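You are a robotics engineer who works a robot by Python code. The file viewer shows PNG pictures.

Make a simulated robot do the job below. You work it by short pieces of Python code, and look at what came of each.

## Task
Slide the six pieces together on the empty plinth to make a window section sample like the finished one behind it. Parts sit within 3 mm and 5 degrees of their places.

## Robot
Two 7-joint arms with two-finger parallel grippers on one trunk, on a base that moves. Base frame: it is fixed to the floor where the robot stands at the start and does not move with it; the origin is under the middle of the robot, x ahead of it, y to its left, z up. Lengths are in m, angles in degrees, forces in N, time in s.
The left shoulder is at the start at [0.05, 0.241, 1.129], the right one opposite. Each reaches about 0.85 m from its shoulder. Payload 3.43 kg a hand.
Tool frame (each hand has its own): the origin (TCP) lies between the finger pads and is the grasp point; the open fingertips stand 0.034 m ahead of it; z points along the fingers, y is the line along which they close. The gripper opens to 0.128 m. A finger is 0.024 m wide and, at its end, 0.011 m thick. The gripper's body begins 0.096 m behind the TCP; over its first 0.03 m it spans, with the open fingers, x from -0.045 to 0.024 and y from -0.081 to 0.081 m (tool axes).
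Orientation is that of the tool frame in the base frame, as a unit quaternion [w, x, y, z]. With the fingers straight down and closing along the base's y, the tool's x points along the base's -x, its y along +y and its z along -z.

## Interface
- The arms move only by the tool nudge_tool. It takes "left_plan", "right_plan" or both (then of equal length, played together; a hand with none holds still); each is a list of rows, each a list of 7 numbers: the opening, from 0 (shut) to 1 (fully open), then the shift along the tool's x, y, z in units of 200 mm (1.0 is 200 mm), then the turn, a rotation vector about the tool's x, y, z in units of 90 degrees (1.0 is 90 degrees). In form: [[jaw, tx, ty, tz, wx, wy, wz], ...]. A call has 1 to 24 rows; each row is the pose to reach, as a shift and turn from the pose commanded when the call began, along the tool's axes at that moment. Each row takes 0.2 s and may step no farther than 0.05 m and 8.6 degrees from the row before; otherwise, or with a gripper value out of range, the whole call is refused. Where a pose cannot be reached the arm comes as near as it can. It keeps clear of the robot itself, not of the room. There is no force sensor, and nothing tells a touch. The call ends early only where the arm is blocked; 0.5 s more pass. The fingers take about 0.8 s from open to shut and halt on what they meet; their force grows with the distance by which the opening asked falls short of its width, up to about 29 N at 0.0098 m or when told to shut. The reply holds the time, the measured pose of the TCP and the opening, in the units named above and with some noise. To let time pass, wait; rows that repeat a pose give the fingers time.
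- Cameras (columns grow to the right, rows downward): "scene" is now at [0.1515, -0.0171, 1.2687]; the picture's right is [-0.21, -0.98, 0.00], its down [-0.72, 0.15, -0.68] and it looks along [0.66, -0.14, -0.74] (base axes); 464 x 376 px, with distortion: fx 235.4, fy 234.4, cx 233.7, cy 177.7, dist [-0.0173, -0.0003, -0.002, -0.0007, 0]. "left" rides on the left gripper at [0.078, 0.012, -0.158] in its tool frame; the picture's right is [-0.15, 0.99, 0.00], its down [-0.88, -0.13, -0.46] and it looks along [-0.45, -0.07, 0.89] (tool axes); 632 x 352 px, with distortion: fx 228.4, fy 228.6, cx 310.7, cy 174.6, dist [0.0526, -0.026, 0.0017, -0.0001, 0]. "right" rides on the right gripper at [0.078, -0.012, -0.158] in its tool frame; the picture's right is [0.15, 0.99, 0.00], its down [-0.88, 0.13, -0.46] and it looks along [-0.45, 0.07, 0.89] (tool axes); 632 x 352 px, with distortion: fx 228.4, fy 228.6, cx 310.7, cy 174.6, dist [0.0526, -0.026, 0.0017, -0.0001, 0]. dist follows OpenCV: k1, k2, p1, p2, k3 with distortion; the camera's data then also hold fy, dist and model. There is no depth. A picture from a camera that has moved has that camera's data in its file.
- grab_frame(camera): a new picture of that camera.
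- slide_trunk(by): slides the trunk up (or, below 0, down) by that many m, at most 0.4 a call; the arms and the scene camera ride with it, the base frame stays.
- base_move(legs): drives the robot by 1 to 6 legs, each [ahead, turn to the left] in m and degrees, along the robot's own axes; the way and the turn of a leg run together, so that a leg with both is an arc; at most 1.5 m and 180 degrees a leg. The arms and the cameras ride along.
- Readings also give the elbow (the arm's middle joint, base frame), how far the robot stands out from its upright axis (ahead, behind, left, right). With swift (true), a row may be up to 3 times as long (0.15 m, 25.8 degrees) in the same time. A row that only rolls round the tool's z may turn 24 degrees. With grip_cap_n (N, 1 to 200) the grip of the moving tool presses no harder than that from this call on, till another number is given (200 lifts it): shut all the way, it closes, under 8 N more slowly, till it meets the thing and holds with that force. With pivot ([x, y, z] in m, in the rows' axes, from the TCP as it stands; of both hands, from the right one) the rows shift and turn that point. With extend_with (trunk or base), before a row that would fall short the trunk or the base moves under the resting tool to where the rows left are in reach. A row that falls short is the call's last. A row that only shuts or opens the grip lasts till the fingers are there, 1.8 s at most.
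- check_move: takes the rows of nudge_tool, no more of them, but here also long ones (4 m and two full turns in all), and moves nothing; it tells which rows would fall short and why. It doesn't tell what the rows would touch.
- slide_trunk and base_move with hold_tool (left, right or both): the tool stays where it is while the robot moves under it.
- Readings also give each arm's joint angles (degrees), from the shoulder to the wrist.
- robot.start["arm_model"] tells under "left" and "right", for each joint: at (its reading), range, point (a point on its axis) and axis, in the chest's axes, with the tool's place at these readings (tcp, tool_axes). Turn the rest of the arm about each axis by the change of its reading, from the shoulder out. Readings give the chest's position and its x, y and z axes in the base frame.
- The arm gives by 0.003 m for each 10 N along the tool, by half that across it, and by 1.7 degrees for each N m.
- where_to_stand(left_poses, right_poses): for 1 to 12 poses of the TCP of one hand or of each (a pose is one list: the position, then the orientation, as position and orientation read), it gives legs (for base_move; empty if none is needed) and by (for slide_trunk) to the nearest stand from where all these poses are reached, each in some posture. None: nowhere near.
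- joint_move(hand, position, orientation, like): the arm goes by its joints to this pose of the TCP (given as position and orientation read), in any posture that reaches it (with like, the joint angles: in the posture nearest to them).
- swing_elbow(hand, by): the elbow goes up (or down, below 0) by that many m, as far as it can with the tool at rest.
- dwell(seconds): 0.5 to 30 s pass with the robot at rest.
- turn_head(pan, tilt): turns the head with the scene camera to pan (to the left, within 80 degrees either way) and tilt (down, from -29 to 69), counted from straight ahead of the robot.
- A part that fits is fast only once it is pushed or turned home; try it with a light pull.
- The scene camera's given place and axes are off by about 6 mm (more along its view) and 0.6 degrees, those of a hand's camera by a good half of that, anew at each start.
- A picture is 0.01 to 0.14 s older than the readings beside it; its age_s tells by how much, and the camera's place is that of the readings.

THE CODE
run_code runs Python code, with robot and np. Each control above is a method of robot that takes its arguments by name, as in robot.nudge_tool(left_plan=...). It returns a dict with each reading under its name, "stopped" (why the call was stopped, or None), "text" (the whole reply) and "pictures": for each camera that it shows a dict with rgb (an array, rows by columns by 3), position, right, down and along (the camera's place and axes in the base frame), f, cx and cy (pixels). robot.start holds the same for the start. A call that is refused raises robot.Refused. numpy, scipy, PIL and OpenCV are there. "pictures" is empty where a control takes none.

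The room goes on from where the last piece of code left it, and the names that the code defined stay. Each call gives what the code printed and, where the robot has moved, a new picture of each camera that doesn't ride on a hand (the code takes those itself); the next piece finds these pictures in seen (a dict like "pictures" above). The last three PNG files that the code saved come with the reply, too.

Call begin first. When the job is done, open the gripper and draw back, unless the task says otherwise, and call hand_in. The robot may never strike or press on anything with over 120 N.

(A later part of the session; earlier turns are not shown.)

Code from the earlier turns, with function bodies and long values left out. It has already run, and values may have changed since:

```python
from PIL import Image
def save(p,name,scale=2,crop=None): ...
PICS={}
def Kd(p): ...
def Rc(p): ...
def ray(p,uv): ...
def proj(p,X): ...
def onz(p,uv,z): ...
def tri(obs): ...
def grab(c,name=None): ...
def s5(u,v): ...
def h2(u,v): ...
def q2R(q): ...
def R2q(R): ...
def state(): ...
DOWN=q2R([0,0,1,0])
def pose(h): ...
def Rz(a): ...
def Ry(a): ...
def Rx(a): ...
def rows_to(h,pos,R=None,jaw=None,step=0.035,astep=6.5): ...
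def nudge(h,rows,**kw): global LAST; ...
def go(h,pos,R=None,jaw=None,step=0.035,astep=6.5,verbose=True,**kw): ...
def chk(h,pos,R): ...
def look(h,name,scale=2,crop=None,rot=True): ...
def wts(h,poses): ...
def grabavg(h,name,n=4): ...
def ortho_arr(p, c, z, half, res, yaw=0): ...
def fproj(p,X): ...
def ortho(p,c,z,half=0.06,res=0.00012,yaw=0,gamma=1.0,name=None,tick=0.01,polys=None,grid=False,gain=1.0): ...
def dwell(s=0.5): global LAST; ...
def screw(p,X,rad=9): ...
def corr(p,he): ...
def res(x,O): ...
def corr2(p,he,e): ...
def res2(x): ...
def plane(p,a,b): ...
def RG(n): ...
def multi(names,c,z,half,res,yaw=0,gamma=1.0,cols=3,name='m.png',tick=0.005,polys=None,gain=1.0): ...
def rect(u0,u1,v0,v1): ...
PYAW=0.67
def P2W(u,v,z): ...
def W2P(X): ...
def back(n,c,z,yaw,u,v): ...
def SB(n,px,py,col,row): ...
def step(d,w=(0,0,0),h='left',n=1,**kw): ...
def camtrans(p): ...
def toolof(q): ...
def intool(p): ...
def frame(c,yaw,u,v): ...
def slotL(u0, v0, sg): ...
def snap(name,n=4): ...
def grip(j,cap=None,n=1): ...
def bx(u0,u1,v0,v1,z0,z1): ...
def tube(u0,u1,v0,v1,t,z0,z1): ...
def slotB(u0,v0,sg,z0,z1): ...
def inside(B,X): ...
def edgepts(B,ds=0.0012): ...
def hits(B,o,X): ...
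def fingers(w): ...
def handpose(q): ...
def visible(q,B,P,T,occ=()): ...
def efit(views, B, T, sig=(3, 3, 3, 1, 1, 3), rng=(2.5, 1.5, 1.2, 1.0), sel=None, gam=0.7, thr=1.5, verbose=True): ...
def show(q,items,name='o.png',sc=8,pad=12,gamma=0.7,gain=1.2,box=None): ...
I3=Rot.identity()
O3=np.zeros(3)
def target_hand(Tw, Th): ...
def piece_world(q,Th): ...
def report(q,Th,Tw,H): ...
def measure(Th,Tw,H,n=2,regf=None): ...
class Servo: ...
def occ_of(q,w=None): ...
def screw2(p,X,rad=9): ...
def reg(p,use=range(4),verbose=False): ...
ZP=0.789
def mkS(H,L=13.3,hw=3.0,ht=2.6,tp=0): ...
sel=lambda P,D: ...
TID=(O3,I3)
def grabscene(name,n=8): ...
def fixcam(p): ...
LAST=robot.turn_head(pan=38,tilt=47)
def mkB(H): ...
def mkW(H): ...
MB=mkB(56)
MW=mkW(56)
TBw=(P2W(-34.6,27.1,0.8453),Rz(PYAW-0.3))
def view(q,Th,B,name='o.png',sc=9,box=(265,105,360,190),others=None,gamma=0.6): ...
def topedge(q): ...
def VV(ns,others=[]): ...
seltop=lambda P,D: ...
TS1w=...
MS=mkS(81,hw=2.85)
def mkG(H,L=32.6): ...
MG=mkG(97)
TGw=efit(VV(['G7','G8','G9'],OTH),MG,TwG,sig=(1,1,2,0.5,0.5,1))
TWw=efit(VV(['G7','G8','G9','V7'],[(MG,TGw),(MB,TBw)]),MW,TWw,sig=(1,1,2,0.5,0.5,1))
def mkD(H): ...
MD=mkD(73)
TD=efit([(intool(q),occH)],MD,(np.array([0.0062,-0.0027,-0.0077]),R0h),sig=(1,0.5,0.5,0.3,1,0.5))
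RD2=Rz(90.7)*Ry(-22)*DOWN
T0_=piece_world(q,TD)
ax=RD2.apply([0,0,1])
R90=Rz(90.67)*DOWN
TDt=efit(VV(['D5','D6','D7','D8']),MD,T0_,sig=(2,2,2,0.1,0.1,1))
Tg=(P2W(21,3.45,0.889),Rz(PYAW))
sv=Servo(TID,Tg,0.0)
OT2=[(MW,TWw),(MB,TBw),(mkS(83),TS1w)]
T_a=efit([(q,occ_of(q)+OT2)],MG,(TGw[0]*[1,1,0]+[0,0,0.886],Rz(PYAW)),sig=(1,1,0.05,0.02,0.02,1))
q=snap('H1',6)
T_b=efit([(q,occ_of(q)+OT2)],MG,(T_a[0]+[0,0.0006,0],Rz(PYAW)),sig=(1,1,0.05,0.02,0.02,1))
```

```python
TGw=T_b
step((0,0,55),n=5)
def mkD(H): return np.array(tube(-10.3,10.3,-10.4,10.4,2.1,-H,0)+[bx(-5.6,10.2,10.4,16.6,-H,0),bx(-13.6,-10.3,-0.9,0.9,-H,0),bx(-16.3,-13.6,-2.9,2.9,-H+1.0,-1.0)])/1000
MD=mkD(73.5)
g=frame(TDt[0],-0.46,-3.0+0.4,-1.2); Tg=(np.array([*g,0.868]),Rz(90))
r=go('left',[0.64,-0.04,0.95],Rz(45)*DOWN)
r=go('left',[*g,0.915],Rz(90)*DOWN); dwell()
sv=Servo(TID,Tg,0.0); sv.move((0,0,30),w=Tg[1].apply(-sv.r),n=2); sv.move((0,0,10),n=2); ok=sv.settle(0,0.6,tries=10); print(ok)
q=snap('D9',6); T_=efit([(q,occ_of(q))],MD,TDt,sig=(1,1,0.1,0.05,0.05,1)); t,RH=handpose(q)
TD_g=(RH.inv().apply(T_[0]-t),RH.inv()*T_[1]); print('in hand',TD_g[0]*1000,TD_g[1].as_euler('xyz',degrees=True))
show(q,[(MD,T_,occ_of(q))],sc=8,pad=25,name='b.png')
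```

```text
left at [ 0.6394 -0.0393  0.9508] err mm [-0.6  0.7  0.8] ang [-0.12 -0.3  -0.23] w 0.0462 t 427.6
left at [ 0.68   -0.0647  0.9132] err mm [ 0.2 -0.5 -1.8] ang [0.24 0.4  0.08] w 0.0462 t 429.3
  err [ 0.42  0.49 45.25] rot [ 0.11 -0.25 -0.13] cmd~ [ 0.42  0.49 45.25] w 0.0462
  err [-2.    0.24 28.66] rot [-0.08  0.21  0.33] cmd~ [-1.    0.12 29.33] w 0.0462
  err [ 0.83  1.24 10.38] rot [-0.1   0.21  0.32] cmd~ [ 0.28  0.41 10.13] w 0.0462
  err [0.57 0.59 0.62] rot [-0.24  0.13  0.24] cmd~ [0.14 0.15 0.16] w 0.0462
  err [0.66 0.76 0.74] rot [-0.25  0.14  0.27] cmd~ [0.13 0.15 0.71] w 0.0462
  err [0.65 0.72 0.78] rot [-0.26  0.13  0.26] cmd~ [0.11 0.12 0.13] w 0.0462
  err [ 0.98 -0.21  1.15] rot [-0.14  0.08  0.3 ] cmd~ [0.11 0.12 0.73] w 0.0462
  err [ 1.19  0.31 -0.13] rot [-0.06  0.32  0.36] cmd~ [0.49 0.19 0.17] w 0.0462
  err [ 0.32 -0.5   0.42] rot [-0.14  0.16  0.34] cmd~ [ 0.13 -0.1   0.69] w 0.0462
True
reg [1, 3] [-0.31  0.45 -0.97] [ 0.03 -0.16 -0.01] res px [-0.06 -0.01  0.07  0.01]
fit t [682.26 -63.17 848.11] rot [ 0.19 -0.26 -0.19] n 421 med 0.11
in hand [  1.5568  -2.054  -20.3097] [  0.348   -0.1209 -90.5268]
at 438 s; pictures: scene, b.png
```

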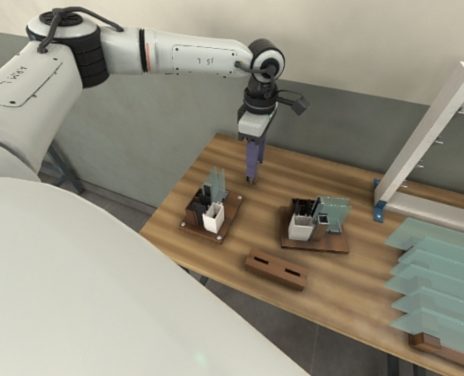

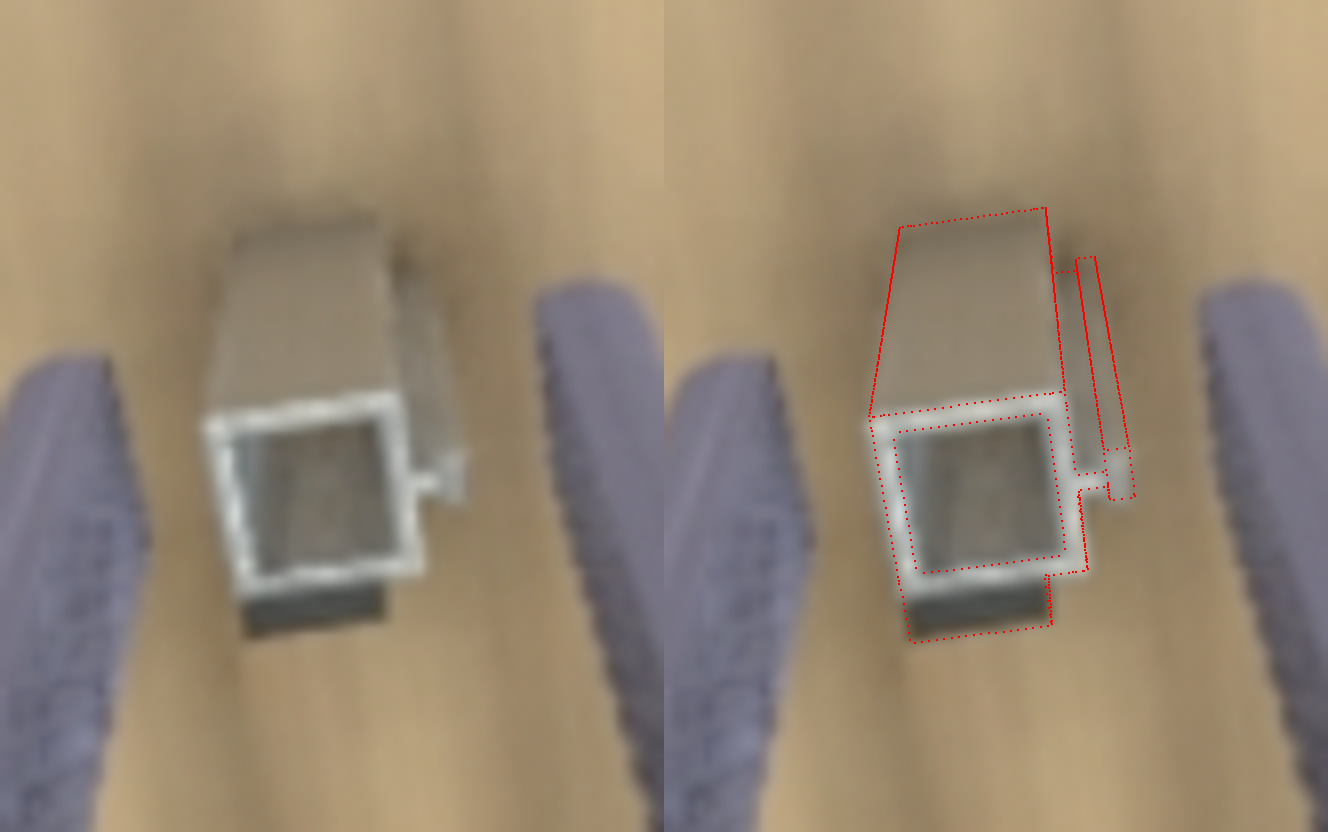

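```python
grip(0,15); dwell(1.0); print(LAST['left_width'])
step((0,0,15),n=3); step((0,0,45),n=3); dwell()
q=snap('E0',10); occH=[(fingers(0.0267),(O3,I3))]
TD=efit([(intool(q),occH)],MD,(np.array([TD_g[0][0],-0.0026,TD_g[0][2]]),Rz(-90)),sig=(0.5,0.5,0.05,0.5,0.5,0.5))
print((TD[0]+TD[1].apply([-0.015,0,-0.0735]))*1000)
show(intool(q),[(MD,TD,occH)],sc=12,name='b.png')
```

```text
width 0.0259 [0.6797, -0.0663, 0.8694]
0.026
reg [1, 2, 3] [-0.02  0.58 -0.49] [ 0.11 -0.19 -0.14] res px [-0.08 -0.02 -0.07  0.04  0.18 -0.  ]
fit t [  1.54  -2.15 -20.32] rot [  0.92  -0.79 -91.12] n 362 med 0.13
[  2.9967  11.8172 -94.0054]
at 443 s; pictures: scene, b.png
```

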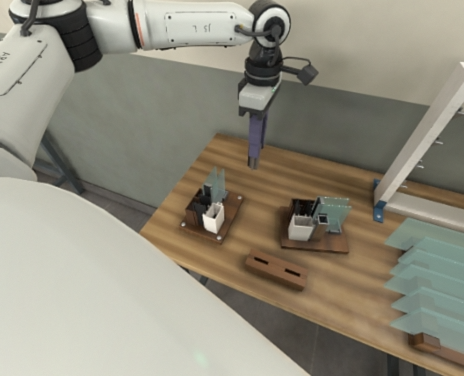

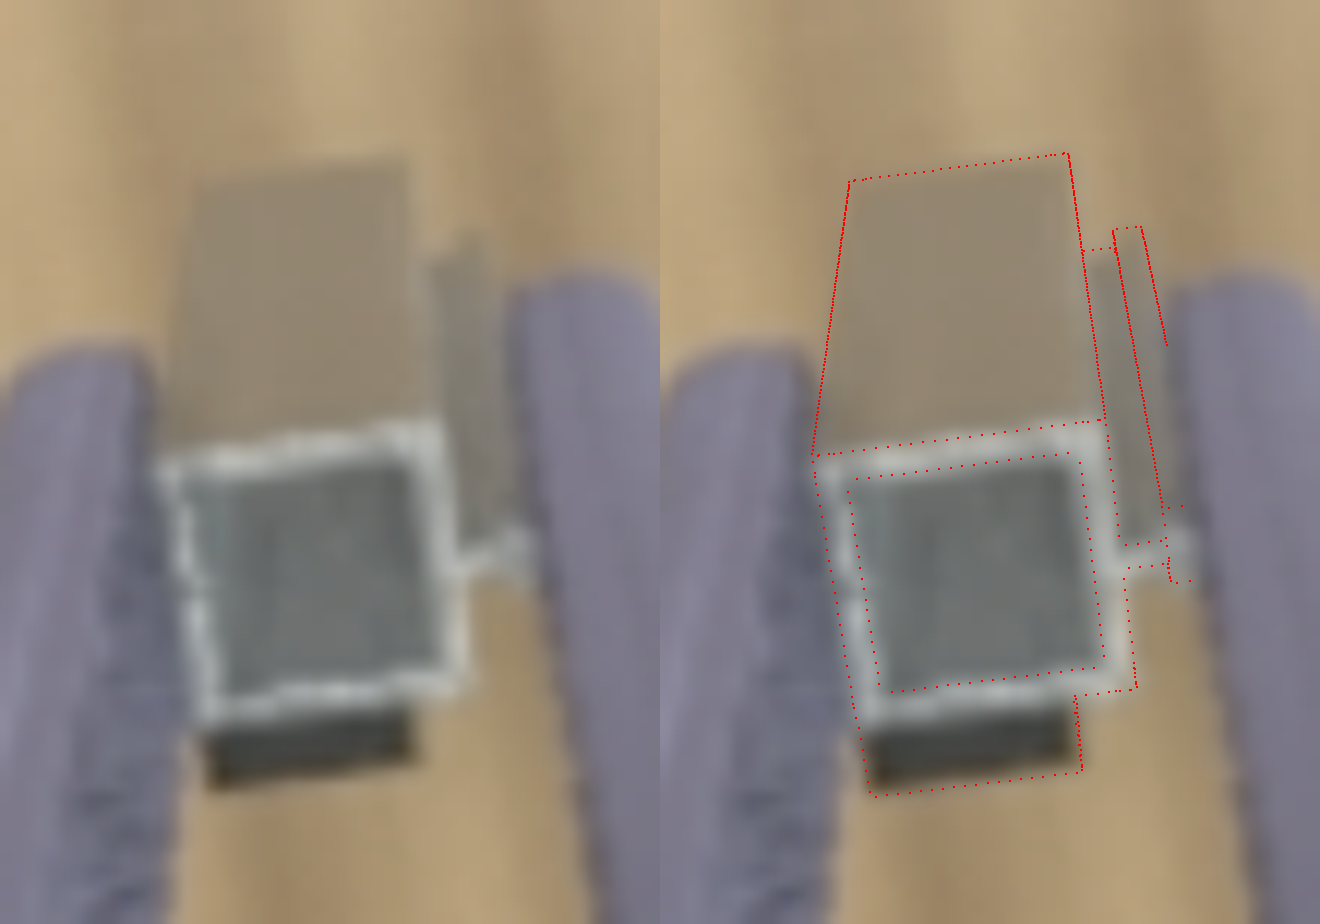

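```python
MD2=MD+np.array([0.015,0.015,0,0,0,0]); HD=0.0735
TD2=(TD[0]+TD[1].apply([-0.015,0,0]),TD[1])
TwD=(P2W(-12.1,-25.8,ZP+HD),Rz(PYAW-0.5))
P,R=target_hand(TwD,TD2); print(P)
r=go('left',[0.66,-0.06,0.975],R,step=0.02)
r=go('left',P+[0,-0.022,0.085],R,step=0.02); dwell()
q=snap('E1',10)
T_=efit([(intool(q),occH)],MD2,TD2,sig=(0.5,0.5,0.05,0.5,0.5,0.5)); print((T_[0]+T_[1].apply([0,0,-HD]))*1000)
show(intool(q),[(MD2,TD2,occH)],sc=12,name='b.png')
sv=Servo(TD2,TwD,HD)
sv.move((0,-8,75),n=3); sv.move((0,-4,68),n=2); sv.move((0,-1.5,63),n=2)
OTH=[(MW,TWw),(MG,TGw),(mkS(83),TS1w)]
q=snap('E2',10); view(q,TD2,MD2,others=OTH,box=(275,105,365,185),sc=10,gamma=0.8)
```

```text
[ 0.5428 -0.0357  0.8829]
left at [ 0.6622 -0.0604  0.9758] err mm [ 2.2 -0.4  0.8] ang [ 0.19 -0.22 -0.15] w 0.026 t 444.3
left at [ 0.539  -0.0573  0.9679] err mm [-3.8  0.4  0. ] ang [ 0.02  0.26 -0.31] w 0.026 t 446.0
reg [1, 3] [ 0.34 -0.01 -0.01] [-0.   -0.09 -0.03] res px [-0.01  0.01 -0.01 -0.  ]
fit t [  1.84  12.81 -20.52] rot [  0.82  -0.7  -91.35] n 358 med 0.12
[  2.8682  11.8925 -94.0115]
  err [ -5.45 -20.3   84.52] rot [ 0.04  0.19 -0.22] cmd~ [ -5.45 -20.3   84.52] w 0.026
  err [ 0.64 -9.38 75.5 ] rot [ 0.17  0.27 -0.19] cmd~ [ 0.32 -8.69 75.25] w 0.026
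  err [ 0.02 -5.66 68.71] rot [ 0.13  0.26 -0.2 ] cmd~ [ 0.01 -4.55 68.24] w 0.026
  err [ 0.08 -2.58 62.71] rot [ 0.07  0.17 -0.23] cmd~ [ 0.02 -1.77 62.93] w 0.026
reg [1, 3] [ 0.44  0.22 -0.08] [ 0.05 -0.13  0.03] res px [-0.02 -0.01  0.01  0.02]
at 450 s; pictures: scene, b.png, o.png
```

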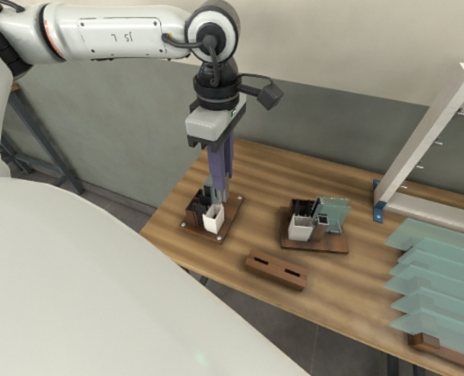

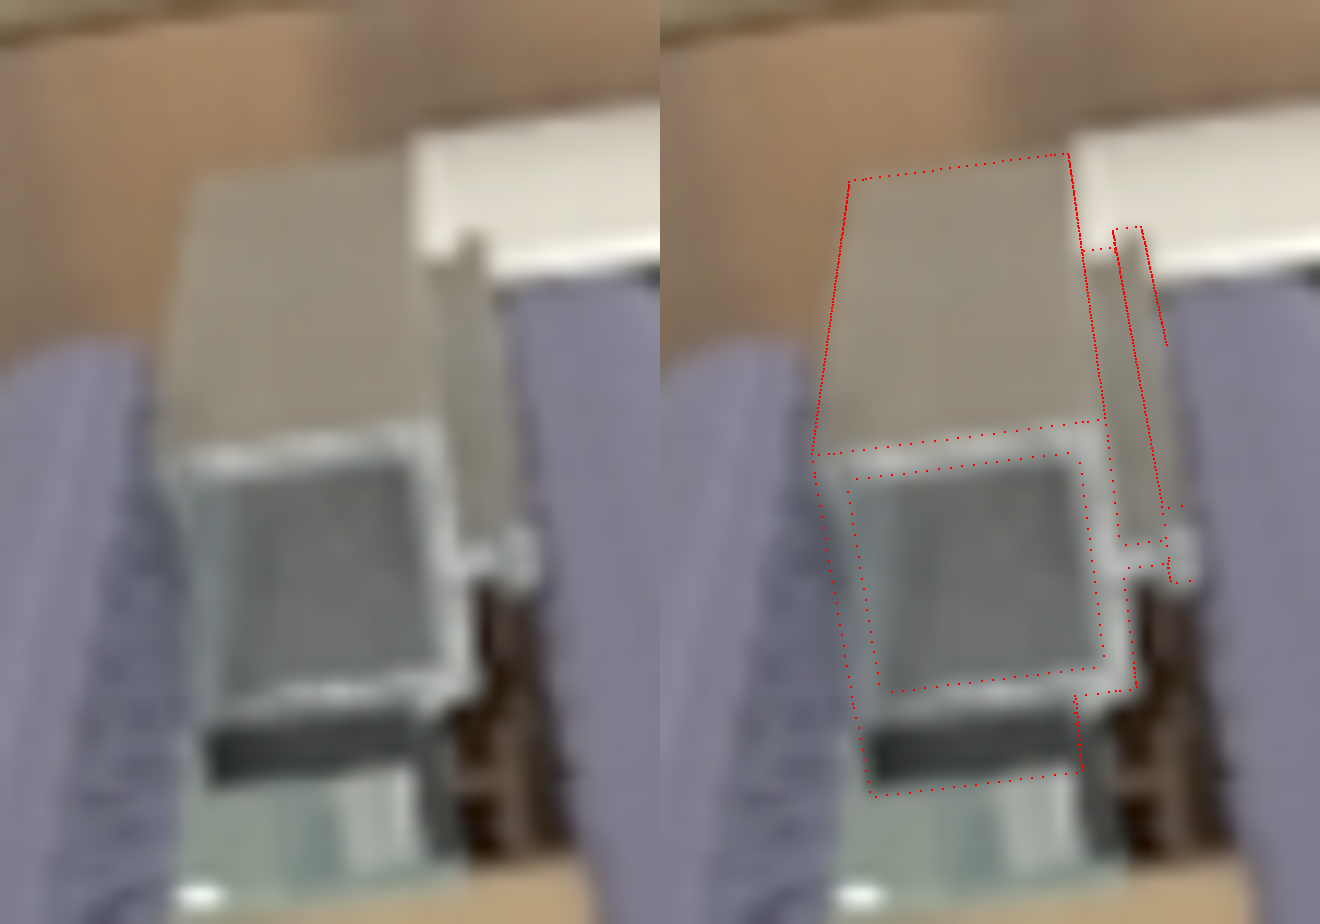

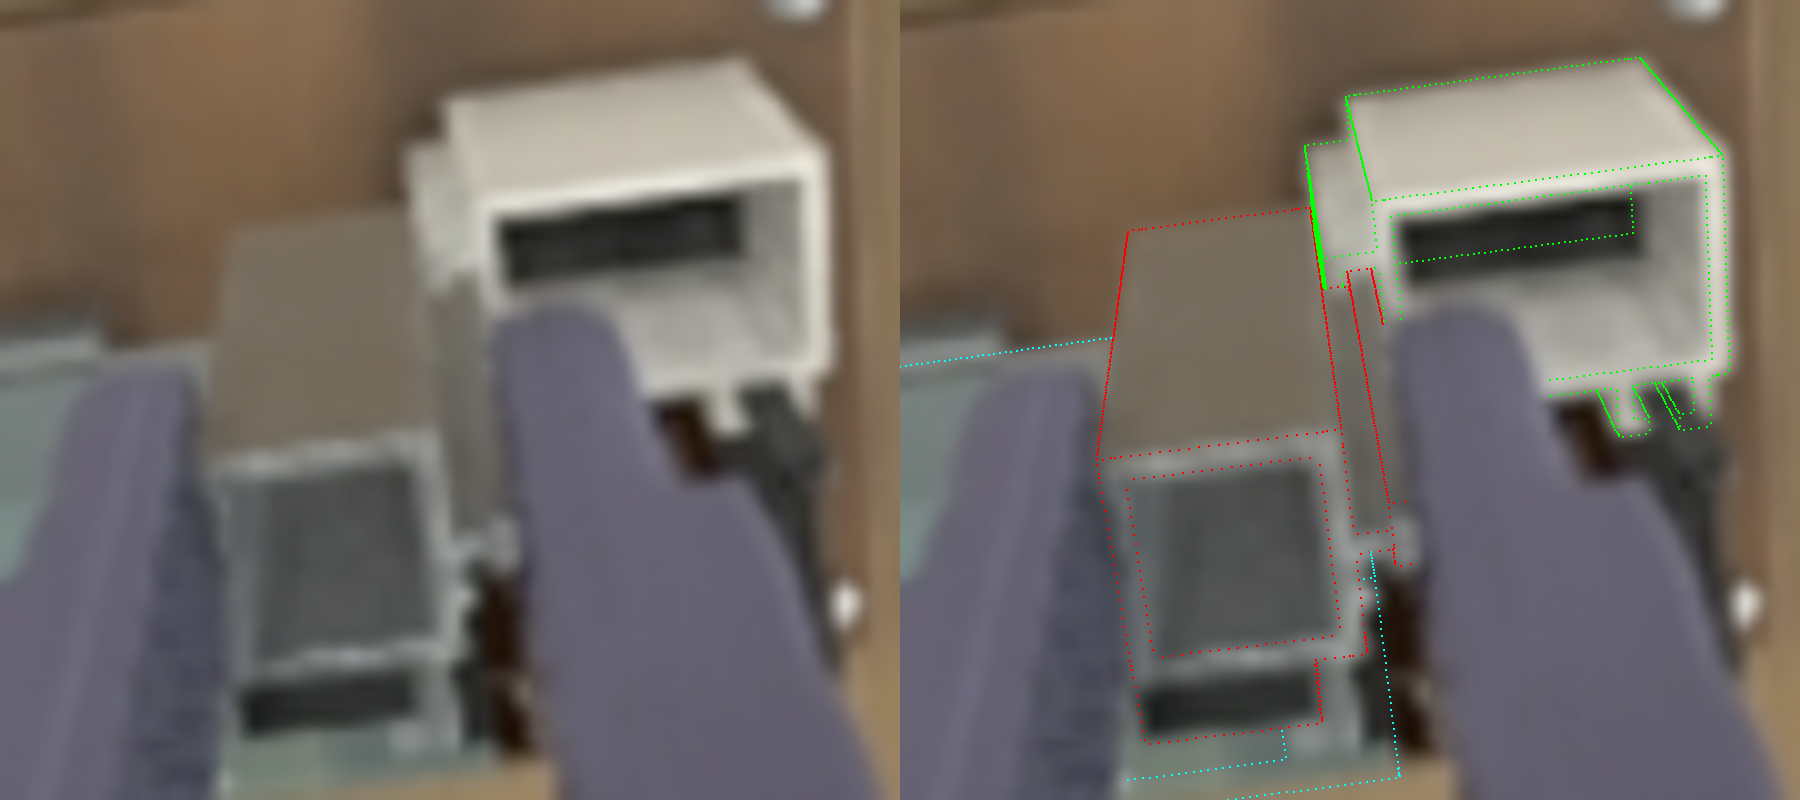

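```python
sv.b=sv.b[1:]
ok=sv.settle(60.0,0.38,tries=20,xy=(0.1,-0.1)); print(ok)
if ok:
    sv.move((0.1,-0.1,50),learn=False,n=4)
    q=snap('E3',8); view(q,TD2,MD2,others=OTH,box=(275,105,365,185),sc=10,gamma=0.8)
    T_=efit([(intool(q),occH)],MD2,TD2,sig=(0.5,0.5,1,0.5,0.5,0.5))
```

```text
err [ 0.34 -0.34 60.66] rot [ 0.1   0.22 -0.26] cmd~ [ 0.16 -0.16 60.17] w 0.026
  err [ 0.33 -0.45 60.67] rot [ 0.1   0.2  -0.27] cmd~ [ 0.15 -0.17 60.69] w 0.026
True
  err [ 0.51  0.08 50.21] rot [ 0.09  0.25 -0.19] cmd~ [ 0.1 -0.1 50. ] w 0.026
reg [1, 3] [0.08 0.33 0.26] [ 0.09 -0.02 -0.02] res px [ 0.02  0.01 -0.02  0.  ]
fit t [  2.32  12.81 -21.35] rot [  0.6   -0.47 -91.56] n 352 med 0.17
at 454 s; pictures: scene, o.png
```

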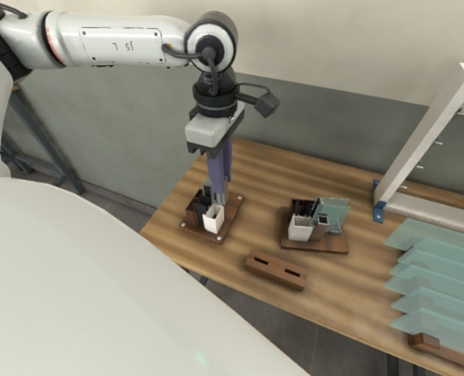

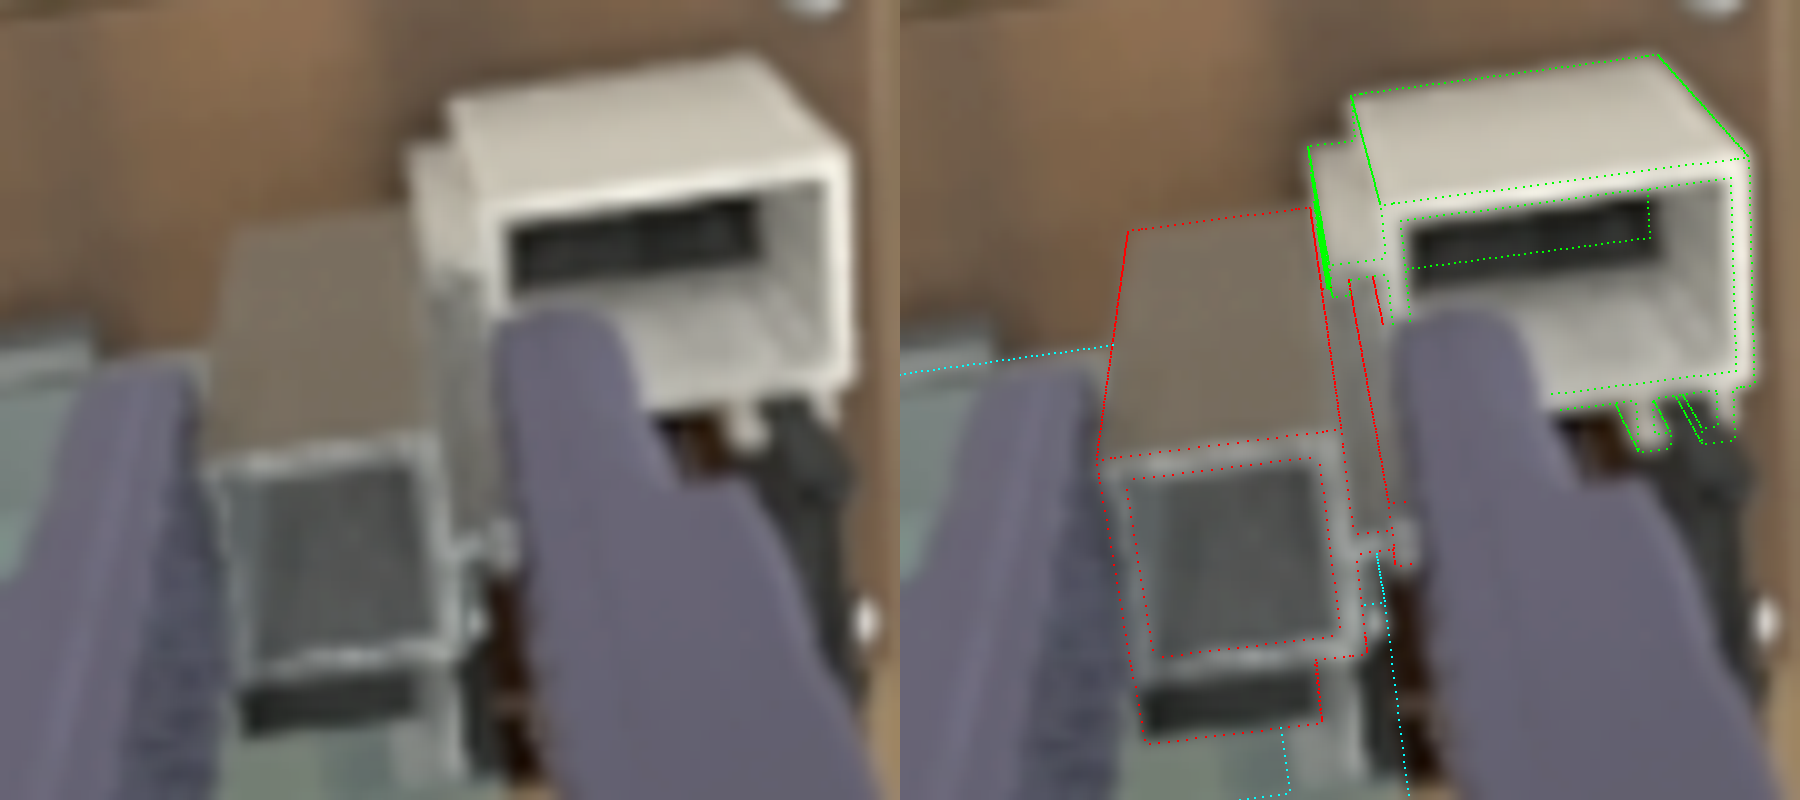

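```python
for z in (40,30,20,10):
    sv.move((0,-0.1,z),learn=False,n=3)
    T_=efit([(intool(sv.q),occH)],MD2,TD2,sig=(0.5,0.5,1,0.5,0.5,0.5))
    if abs(sv.e[2]-z)>3 or T_[0][2]>TD2[0][2]+0.003: break
q=snap('E4',8); view(q,TD2,MD2,others=OTH,box=(275,100,380,190),sc=8,gamma=0.8)
```

```text
err [ 0.77  0.1  40.3 ] rot [ 0.13  0.27 -0.25] cmd~ [ 0.  -0.1 40. ] w 0.026
fit t [  2.3   12.81 -21.37] rot [  0.5   -0.52 -91.57] n 318 med 0.15
  err [ 0.36  0.11 30.  ] rot [ 0.16  0.01 -0.3 ] cmd~ [ 0.  -0.1 30. ] w 0.026
fit t [  2.2   12.83 -21.29] rot [  0.51  -0.73 -91.31] n 329 med 0.17
  err [ 1.25 -0.26 19.96] rot [ 0.14  0.37 -0.25] cmd~ [ 0.  -0.1 20. ] w 0.026
fit t [  1.91  12.87 -20.42] rot [  0.51   0.19 -91.38] n 353 med 0.2
  err [ 0.79 -0.    9.59] rot [ 0.18  0.32 -0.22] cmd~ [ 0.  -0.1 10. ] w 0.026
fit t [  1.99  12.9  -20.66] rot [  0.46   0.02 -91.26] n 355 med 0.2
reg [1, 3] [ 0.1   0.55 -0.65] [ 0.08 -0.01 -0.03] res px [-0.05  0.02  0.05 -0.01]
at 459 s; pictures: scene, o.png
```

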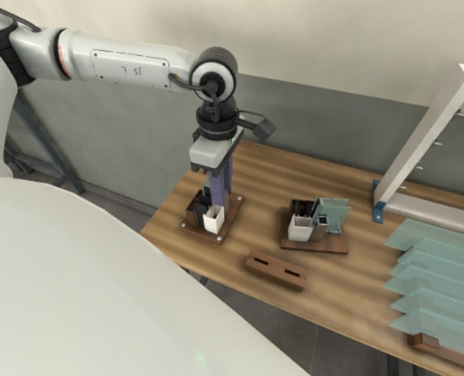

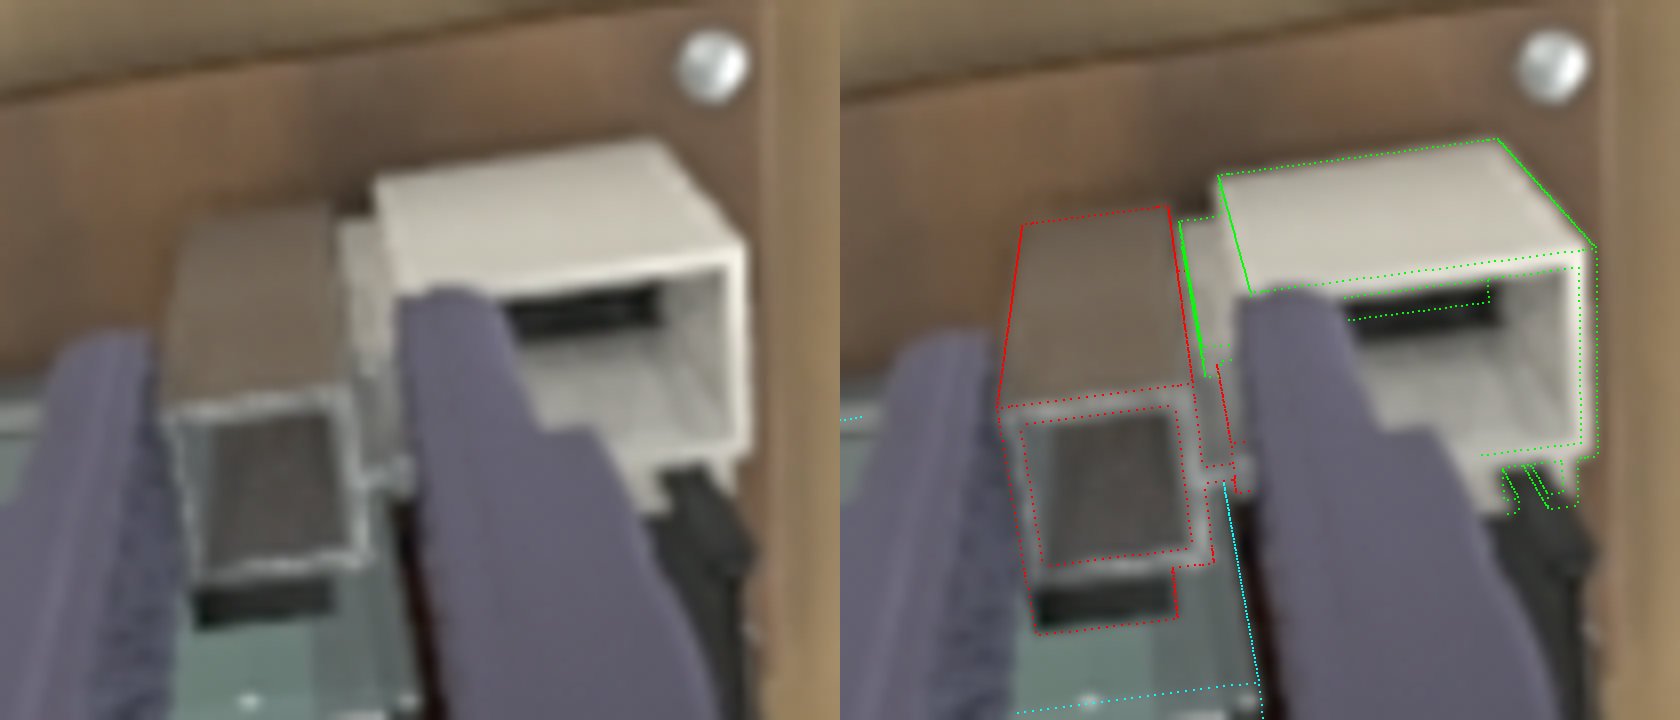

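```python
for z in (3,-1.0,-2.5):
    sv.move((-0.5,-0.1,z),learn=False,n=2)
T_=efit([(intool(sv.q),occH)],MD2,TD2,sig=(0.5,0.5,1,0.5,0.5,0.5)); report(sv.q,T_,TwD,HD)
step((0,0,2)); nudge('left',[[j,0,0,0,0,0,0] for j in (0.2,0.22,0.25,0.29)]); dwell()
q=snap('E5',6); PICS['E5']['w']=0.037
step((0,0,25),n=4); step((0,-3,40),n=4); dwell()
q=snap('E6',6); PICS['E6']['w']=0.037
grip(1.0)
r=go('left',P2W(0,50,0.94),R90); dwell(); q=snap('F0',8)
multi(['F0','F0'],P2W(0,0,0),[0.8455,0.8625],(0.06,0.045),0.00012,yaw=PYAW,gamma=0.65,cols=2)
```

```text
err [ 0.87 -0.04  3.39] rot [ 0.22  0.39 -0.18] cmd~ [-0.5 -0.1  3. ] w 0.026
  err [ 0.31  0.5  -0.09] rot [ 0.32  0.14 -0.24] cmd~ [-0.5 -0.1 -1. ] w 0.026
  err [ 0.4   0.48 -0.29] rot [ 0.36  0.12 -0.2 ] cmd~ [-0.5 -0.1 -2.5] w 0.026
fit t [  2.03  12.9  -20.86] rot [  0.69  -0.22 -91.22] n 362 med 0.19
bottom err [-0.38  0.39 -0.62] top err [ 0.49  0.21 -0.62] rot [ 0.13  0.68 -0.31]
reg [1, 3] [ 0.95  0.03 -0.85] [-0.02 -0.17 -0.11] res px [-0.06  0.02  0.03 -0.03]
reg [1, 3] [ 0.01  0.28 -0.08] [ 0.07  0.01 -0.06] res px [-0.01  0.03  0.01 -0.02]
width 0.1283 [0.5449, -0.0389, 0.9473]
left at [0.541  0.0406 0.9426] err mm [ 0.1 -0.8  2.6] ang [ 0.08  0.24 -0.02] w 0.1283 t 471.6
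reg [1, 2, 3] [0.14 0.37 0.2 ] [ 0.11 -0.06  0.01] res px [-0.01  0.01  0.01  0.05  0.   -0.03]
at 472 s; pictures: scene, m.png
```

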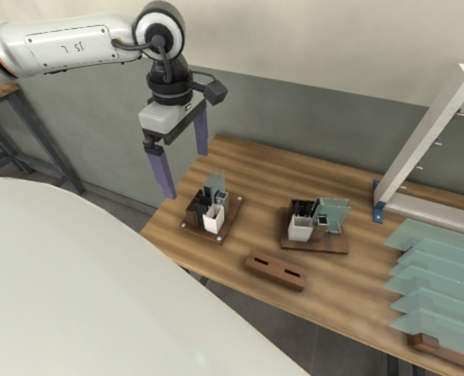

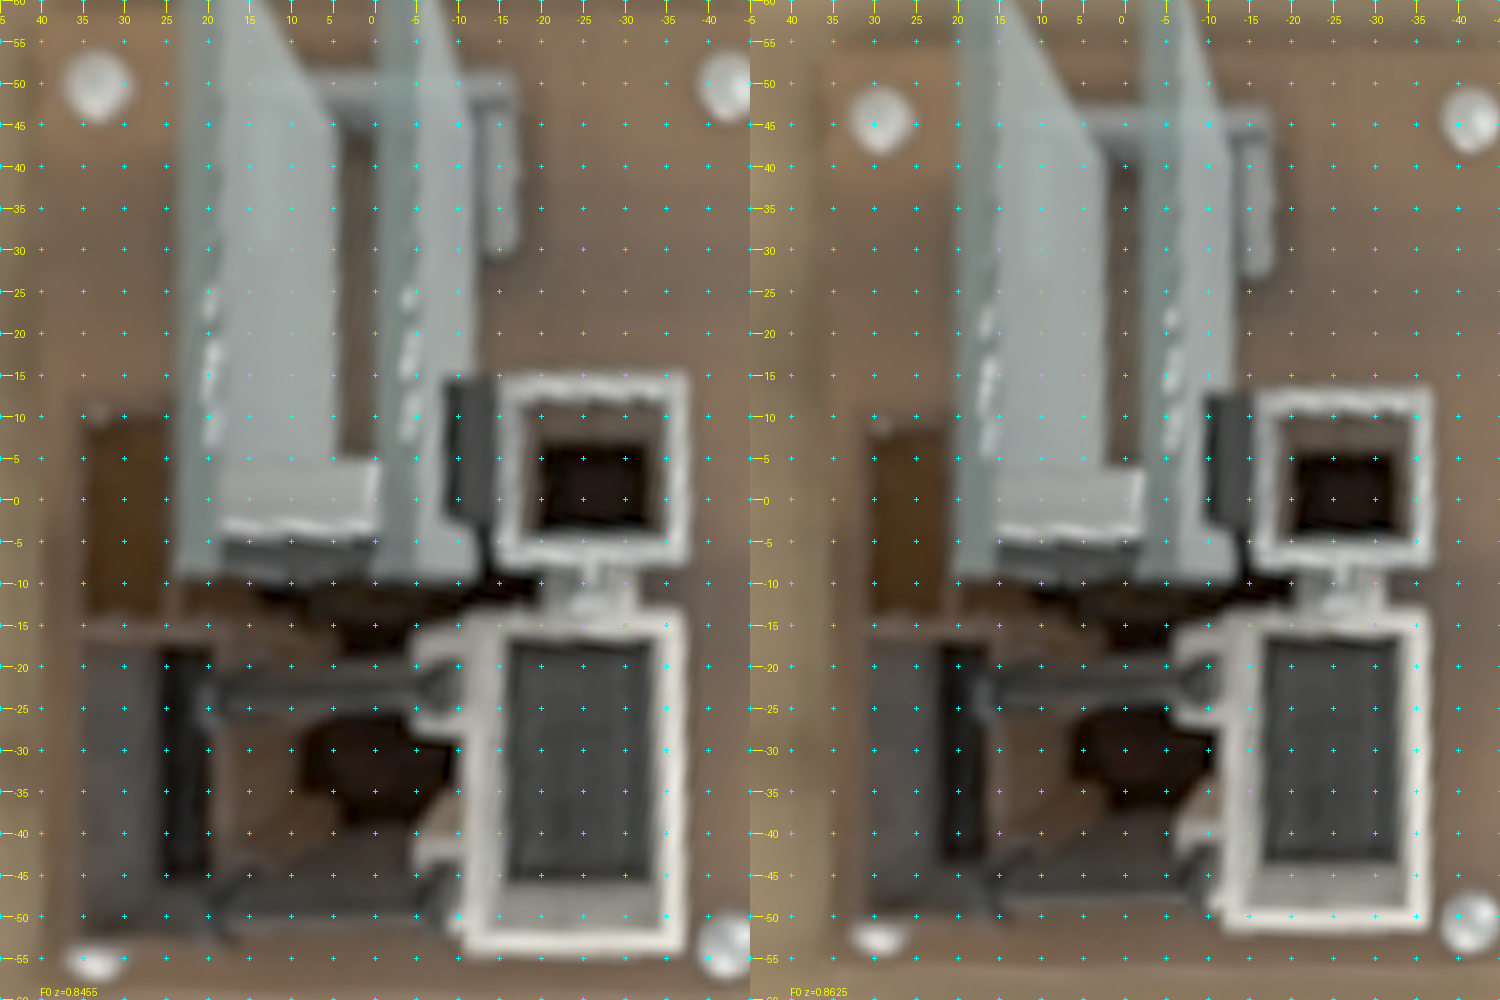

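```python
seq=[('F1',P2W(-10,-40,0.95),90),('F2',P2W(-50,3,0.95),170),('F3',P2W(90,30,0.95),90),('F4',P2W(60,-8,0.945),0),('F5',P2W(-10,-8,0.945),0),('F6',[0.58,-0.12,0.945],0),('F7',[0.64,-0.22,0.945],0),('F8',[0.56,-0.2,0.95],0)]
for n,P,yw in seq:
    c=robot.check_move(left_plan=[[1.0,*map(float,pose('left')[1].inv().apply(np.array(P)-pose('left')[0])/0.2),*map(float,(pose('left')[1].inv()*Rz(yw)*DOWN).as_rotvec(degrees=True)/90)]])
    if 'every' not in c['text']: print(n,c['text']); continue
    go('left',P,Rz(yw)*DOWN,verbose=False); dwell(); snap(n,6)
MS=mkS(83,hw=2.85)
names=['white','brown','strip far','strip near','glass','bead']; MOD=[MW,MB,MS,MS,MG,MD]
nom=[(-34.2,-24,0.8457),(-34.4,27.1,0.8457),(-22.2,3,0.872),(-46.4,3,0.872),(23.4,3.6,0.886),(2.9,-25.7,0.8625)]
def fitall(ns,toW,yaw):
    Ts=[(toW(*x),Rz(yaw)) for x in nom]
    for it in range(2):
        for i in range(6):
            oth=[(MOD[j],Ts[j]) for j in range(6) if j!=i]
            Ts[i]=efit(VV(ns,oth),MOD[i],Ts[i],sig=(1,1,2,0.5,0.5,1),rng=(2,1.2,1.0),verbose=False)
    return Ts
mine=[n for n in ['F0','F1','F2','F3','F4','F5','F6','E6'] if n in PICS]
Tm=fitall(mine,P2W,PYAW)
for n,T in zip(names,Tm): print('mine',n,np.round(W2P(T[0])*[1,1,1000],1),np.round((Rz(PYAW).inv()*T[1]).as_euler('xyz',degrees=True),1))
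```

```text
reg [0, 1, 3] [ 0.71  1.21 -0.93] [ 0.12 -0.26 -0.19] res px [-0.44 -0.03  0.09 -0.03  0.08  0.08]
reg [2] [0.1  0.33 0.08] [ 0.09 -0.03  0.01] res px [-0.01  0.  ]
reg [1, 2, 3] [-0.05 -0.04  0.14] [ 0.04 -0.05 -0.01] res px [-0.05 -0.03 -0.03  0.11  0.08 -0.06]
reg [2, 3] [-0.12  0.42  0.14] [0.12 0.02 0.  ] res px [ 0.03  0.01 -0.02 -0.01]
reg [0, 1, 2, 3] [-0.13  0.29  0.07] [ 0.15 -0.02 -0.11] res px [-0.06  0.06  0.   -0.1   0.06  0.09  0.01 -0.05]
reg [1, 2, 3] [ 0.09  0.71 -1.17] [ 0.11  0.04 -0.04] res px [ 0.02  0.05 -0.03  0.02  0.03 -0.12]
reg [3] [0.21 0.25 0.15] [ 0.08 -0.06 -0.02] res px [0.01 0.01]
reg [0, 1, 3] [ 0.41  0.49 -0.85] [0.05 0.   0.02] res px [ 0.   -0.03  0.04  0.14 -0.02 -0.12]
mine white [-33.7 -23.7 846.7] [-0.4  0.3 -0.2]
mine brown [-34.4  27.4 845.7] [ 0.2 -0.3 -0.6]
mine strip far [-22.7   2.6 872.5] [ 0.6 -0.9  1.2]
mine strip near [-45.6   2.6 874.8] [1.4 0.2 1.9]
mine glass [ 23.3   3.4 886.2] [ 0.2 -0.2 -0.2]
mine bead [  2.9 -26.3 862.2] [ 0.3 -0.1 -0.2]
at 490 s; pictures: scene
```

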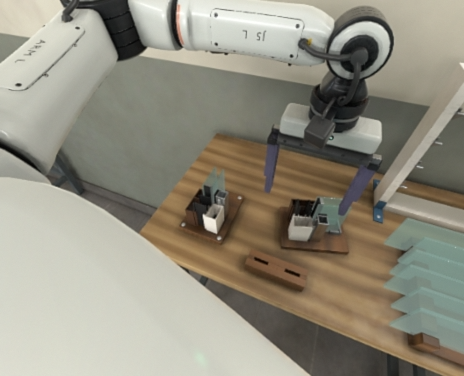

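```python
for n,w in [('L5',0),('L6',0),('L7',0),('P3',0),('P4',0),('P5',0),('T1',0),('G3',.024),('B0',.054)]: PICS[n]['w']=w
# sample frame from its white shell
w0=frame((0.575,-0.225),-73.5,-14.3,-15.5)
Tw_=efit(VV(['L3','L4','L5','L6','C1']),MW,(np.array([*w0,0.846]),Rz(-73.5)),sig=(3,3,2,0.1,0.1,2),rng=(3,2,1.2,1))
sy=Tw_[1].as_euler('xyz',degrees=True)[2]; so=frame(Tw_[0],sy,34.2,24)
S2W=lambda u,v,z: np.array([*frame(so,sy,u,v),z])
def W2S(X): d=Rz(-sy).apply(np.array(X)-[*so,0]); return d*1000
Ts=fitall(['L3','L4','L5','L6','C1','P4','G3','B0'],S2W,sy)
for n,T,M_ in zip(names,Ts,Tm): print(n,'sample',np.round(W2S(T[0]),1),np.round((Rz(sy).inv()*T[1]).as_euler('xyz',degrees=True),1),' mine-sample',np.round(W2P(M_[0])*[1,1,1000]-W2S(T[0]),1))
Tw2=efit(VV([n for n in ['F6','F7','F8'] if n in PICS]),MW,Tw_,sig=(3,3,2,0.1,0.1,2))
a=ortho(RG('F4'),P2W(0,0,0),0.855,(0.07,0.05),0.00016,yaw=PYAW,gamma=0.65)
b=ortho(RG('F7'),so,0.855,(0.07,0.05),0.00016,yaw=sy,gamma=0.65)
Image.fromarray(np.hstack([np.array(a),np.array(b)])).save('m.png')
save(PICS['F6'],'a.png',2)
```

```text
fit t [ 556.03 -215.22  846.05] rot [  0.18  -0.07 -72.73] n 2893 med 0.15
white sample [-34.2 -24.  846.2] [ 0.1 -0.  -0.1]  mine-sample [0.5 0.3 0.5]
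brown sample [-34.   26.9 846. ] [-0.2  0.  -0.3]  mine-sample [-0.4  0.5 -0.3]
strip far sample [-21.7   3.1 872.3] [-0.3  0.2 -1.2]  mine-sample [-1.  -0.4  0.2]
strip near sample [-46.    3.2 872.6] [-0.3 -0.3  0.4]  mine-sample [ 0.4 -0.6  2.1]
glass sample [ 23.2   3.4 886. ] [-0.1  0.4 -0.1]  mine-sample [0.  0.  0.1]
bead sample [  2.6 -26.4 862.6] [ 0.5  0.4 -1. ]  mine-sample [ 0.4  0.2 -0.4]
fit t [ 555.71 -215.1   847.53] rot [ -0.01  -0.03 -72.89] n 1615 med 0.15
at 490 s; pictures: m.png, a.png
```

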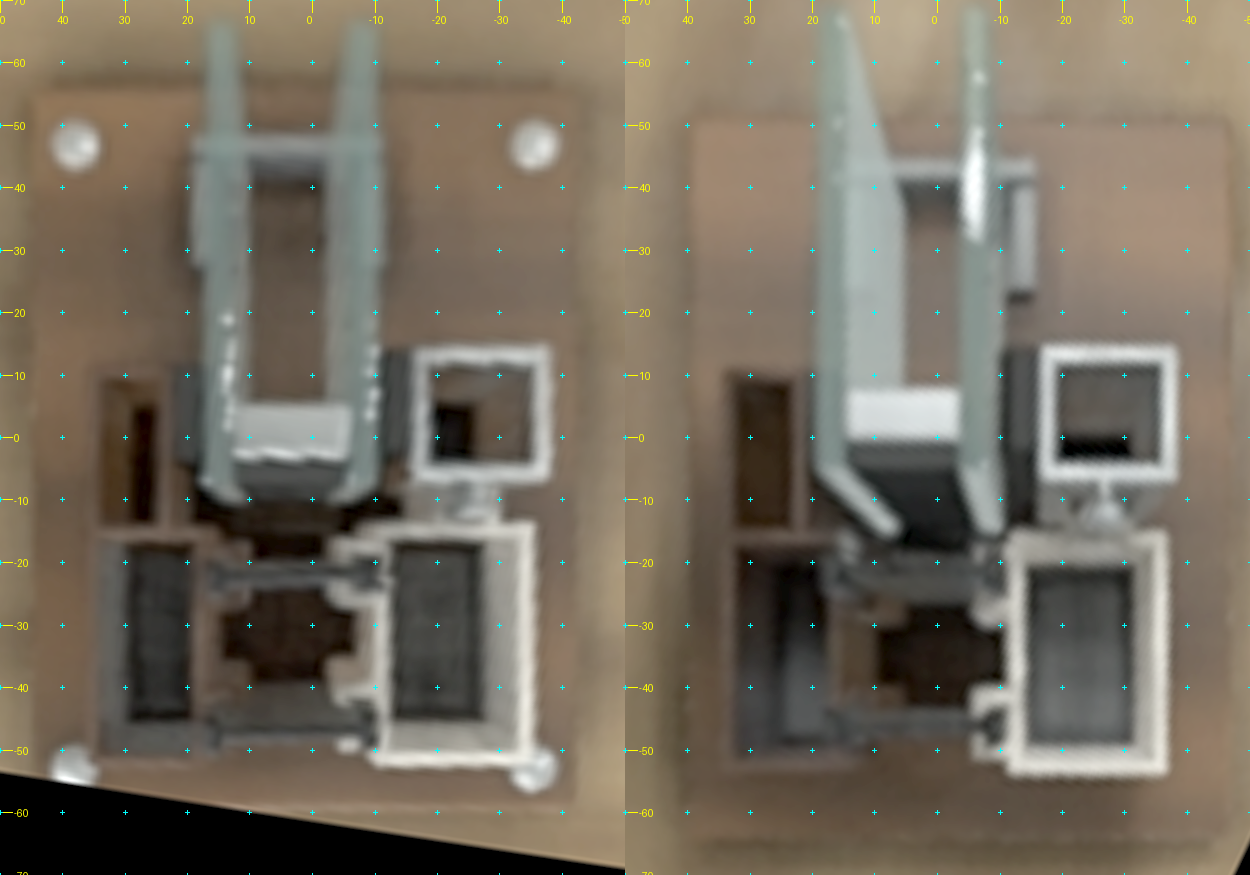

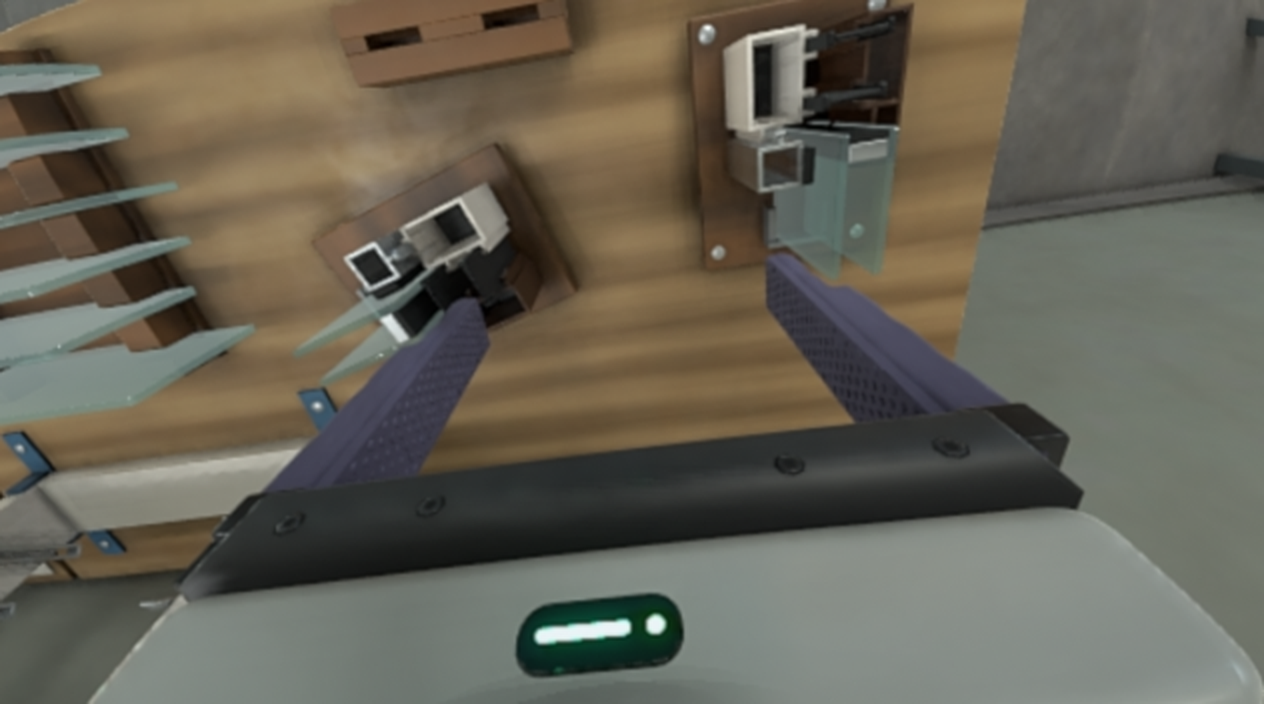

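```python
r=go('left',[0.53,-0.10,0.96],Rz(45)*DOWN)
RS=Rz(90.67)*Ry(-38)*DOWN; PS=P2W(-34,-5,0.93)
c=chk('left',PS,RS)
if 'every' in c['text']:
    r=go('left',PS+[0,-0.03,0.025],RS); r=go('left',PS,RS,step=0.015); dwell(); q=snap('F9',10)
    its=[(MOD[i],Tm[i]) for i in range(6)]
    nomS=[(P2W(-22.3,2.9,0.8723),Rz(PYAW)),(P2W(-46.1,2.9,0.8723),Rz(PYAW))]
    show(q,[(MS,nomS[0],[its[0],its[1]]),(MS,nomS[1],[its[0],its[1]])],name='o.png',sc=9,gamma=0.5,pad=18); save(q,'a.png',2)
```

```text
left at [ 0.5295 -0.0996  0.9592] err mm [-0.5  0.4 -0.8] ang [-0.06 -0.15  0.03] w 0.1283 t 492.3
every row is in reach
left at [ 0.5074 -0.0441  0.9544] err mm [-0.1 -0.1 -0.6] ang [0.3  0.04 0.2 ] w 0.1283 t 494.7
left at [ 0.508  -0.0144  0.9304] err mm [ 0.5 -0.4  0.4] ang [ 0.05 -0.11 -0.11] w 0.1283 t 495.8
reg [0] [-0.2  -0.72 -0.66] [-0.3   0.02  0.04] res px [ 0.   -0.03]
at 496 s; pictures: scene, o.png, a.png
```

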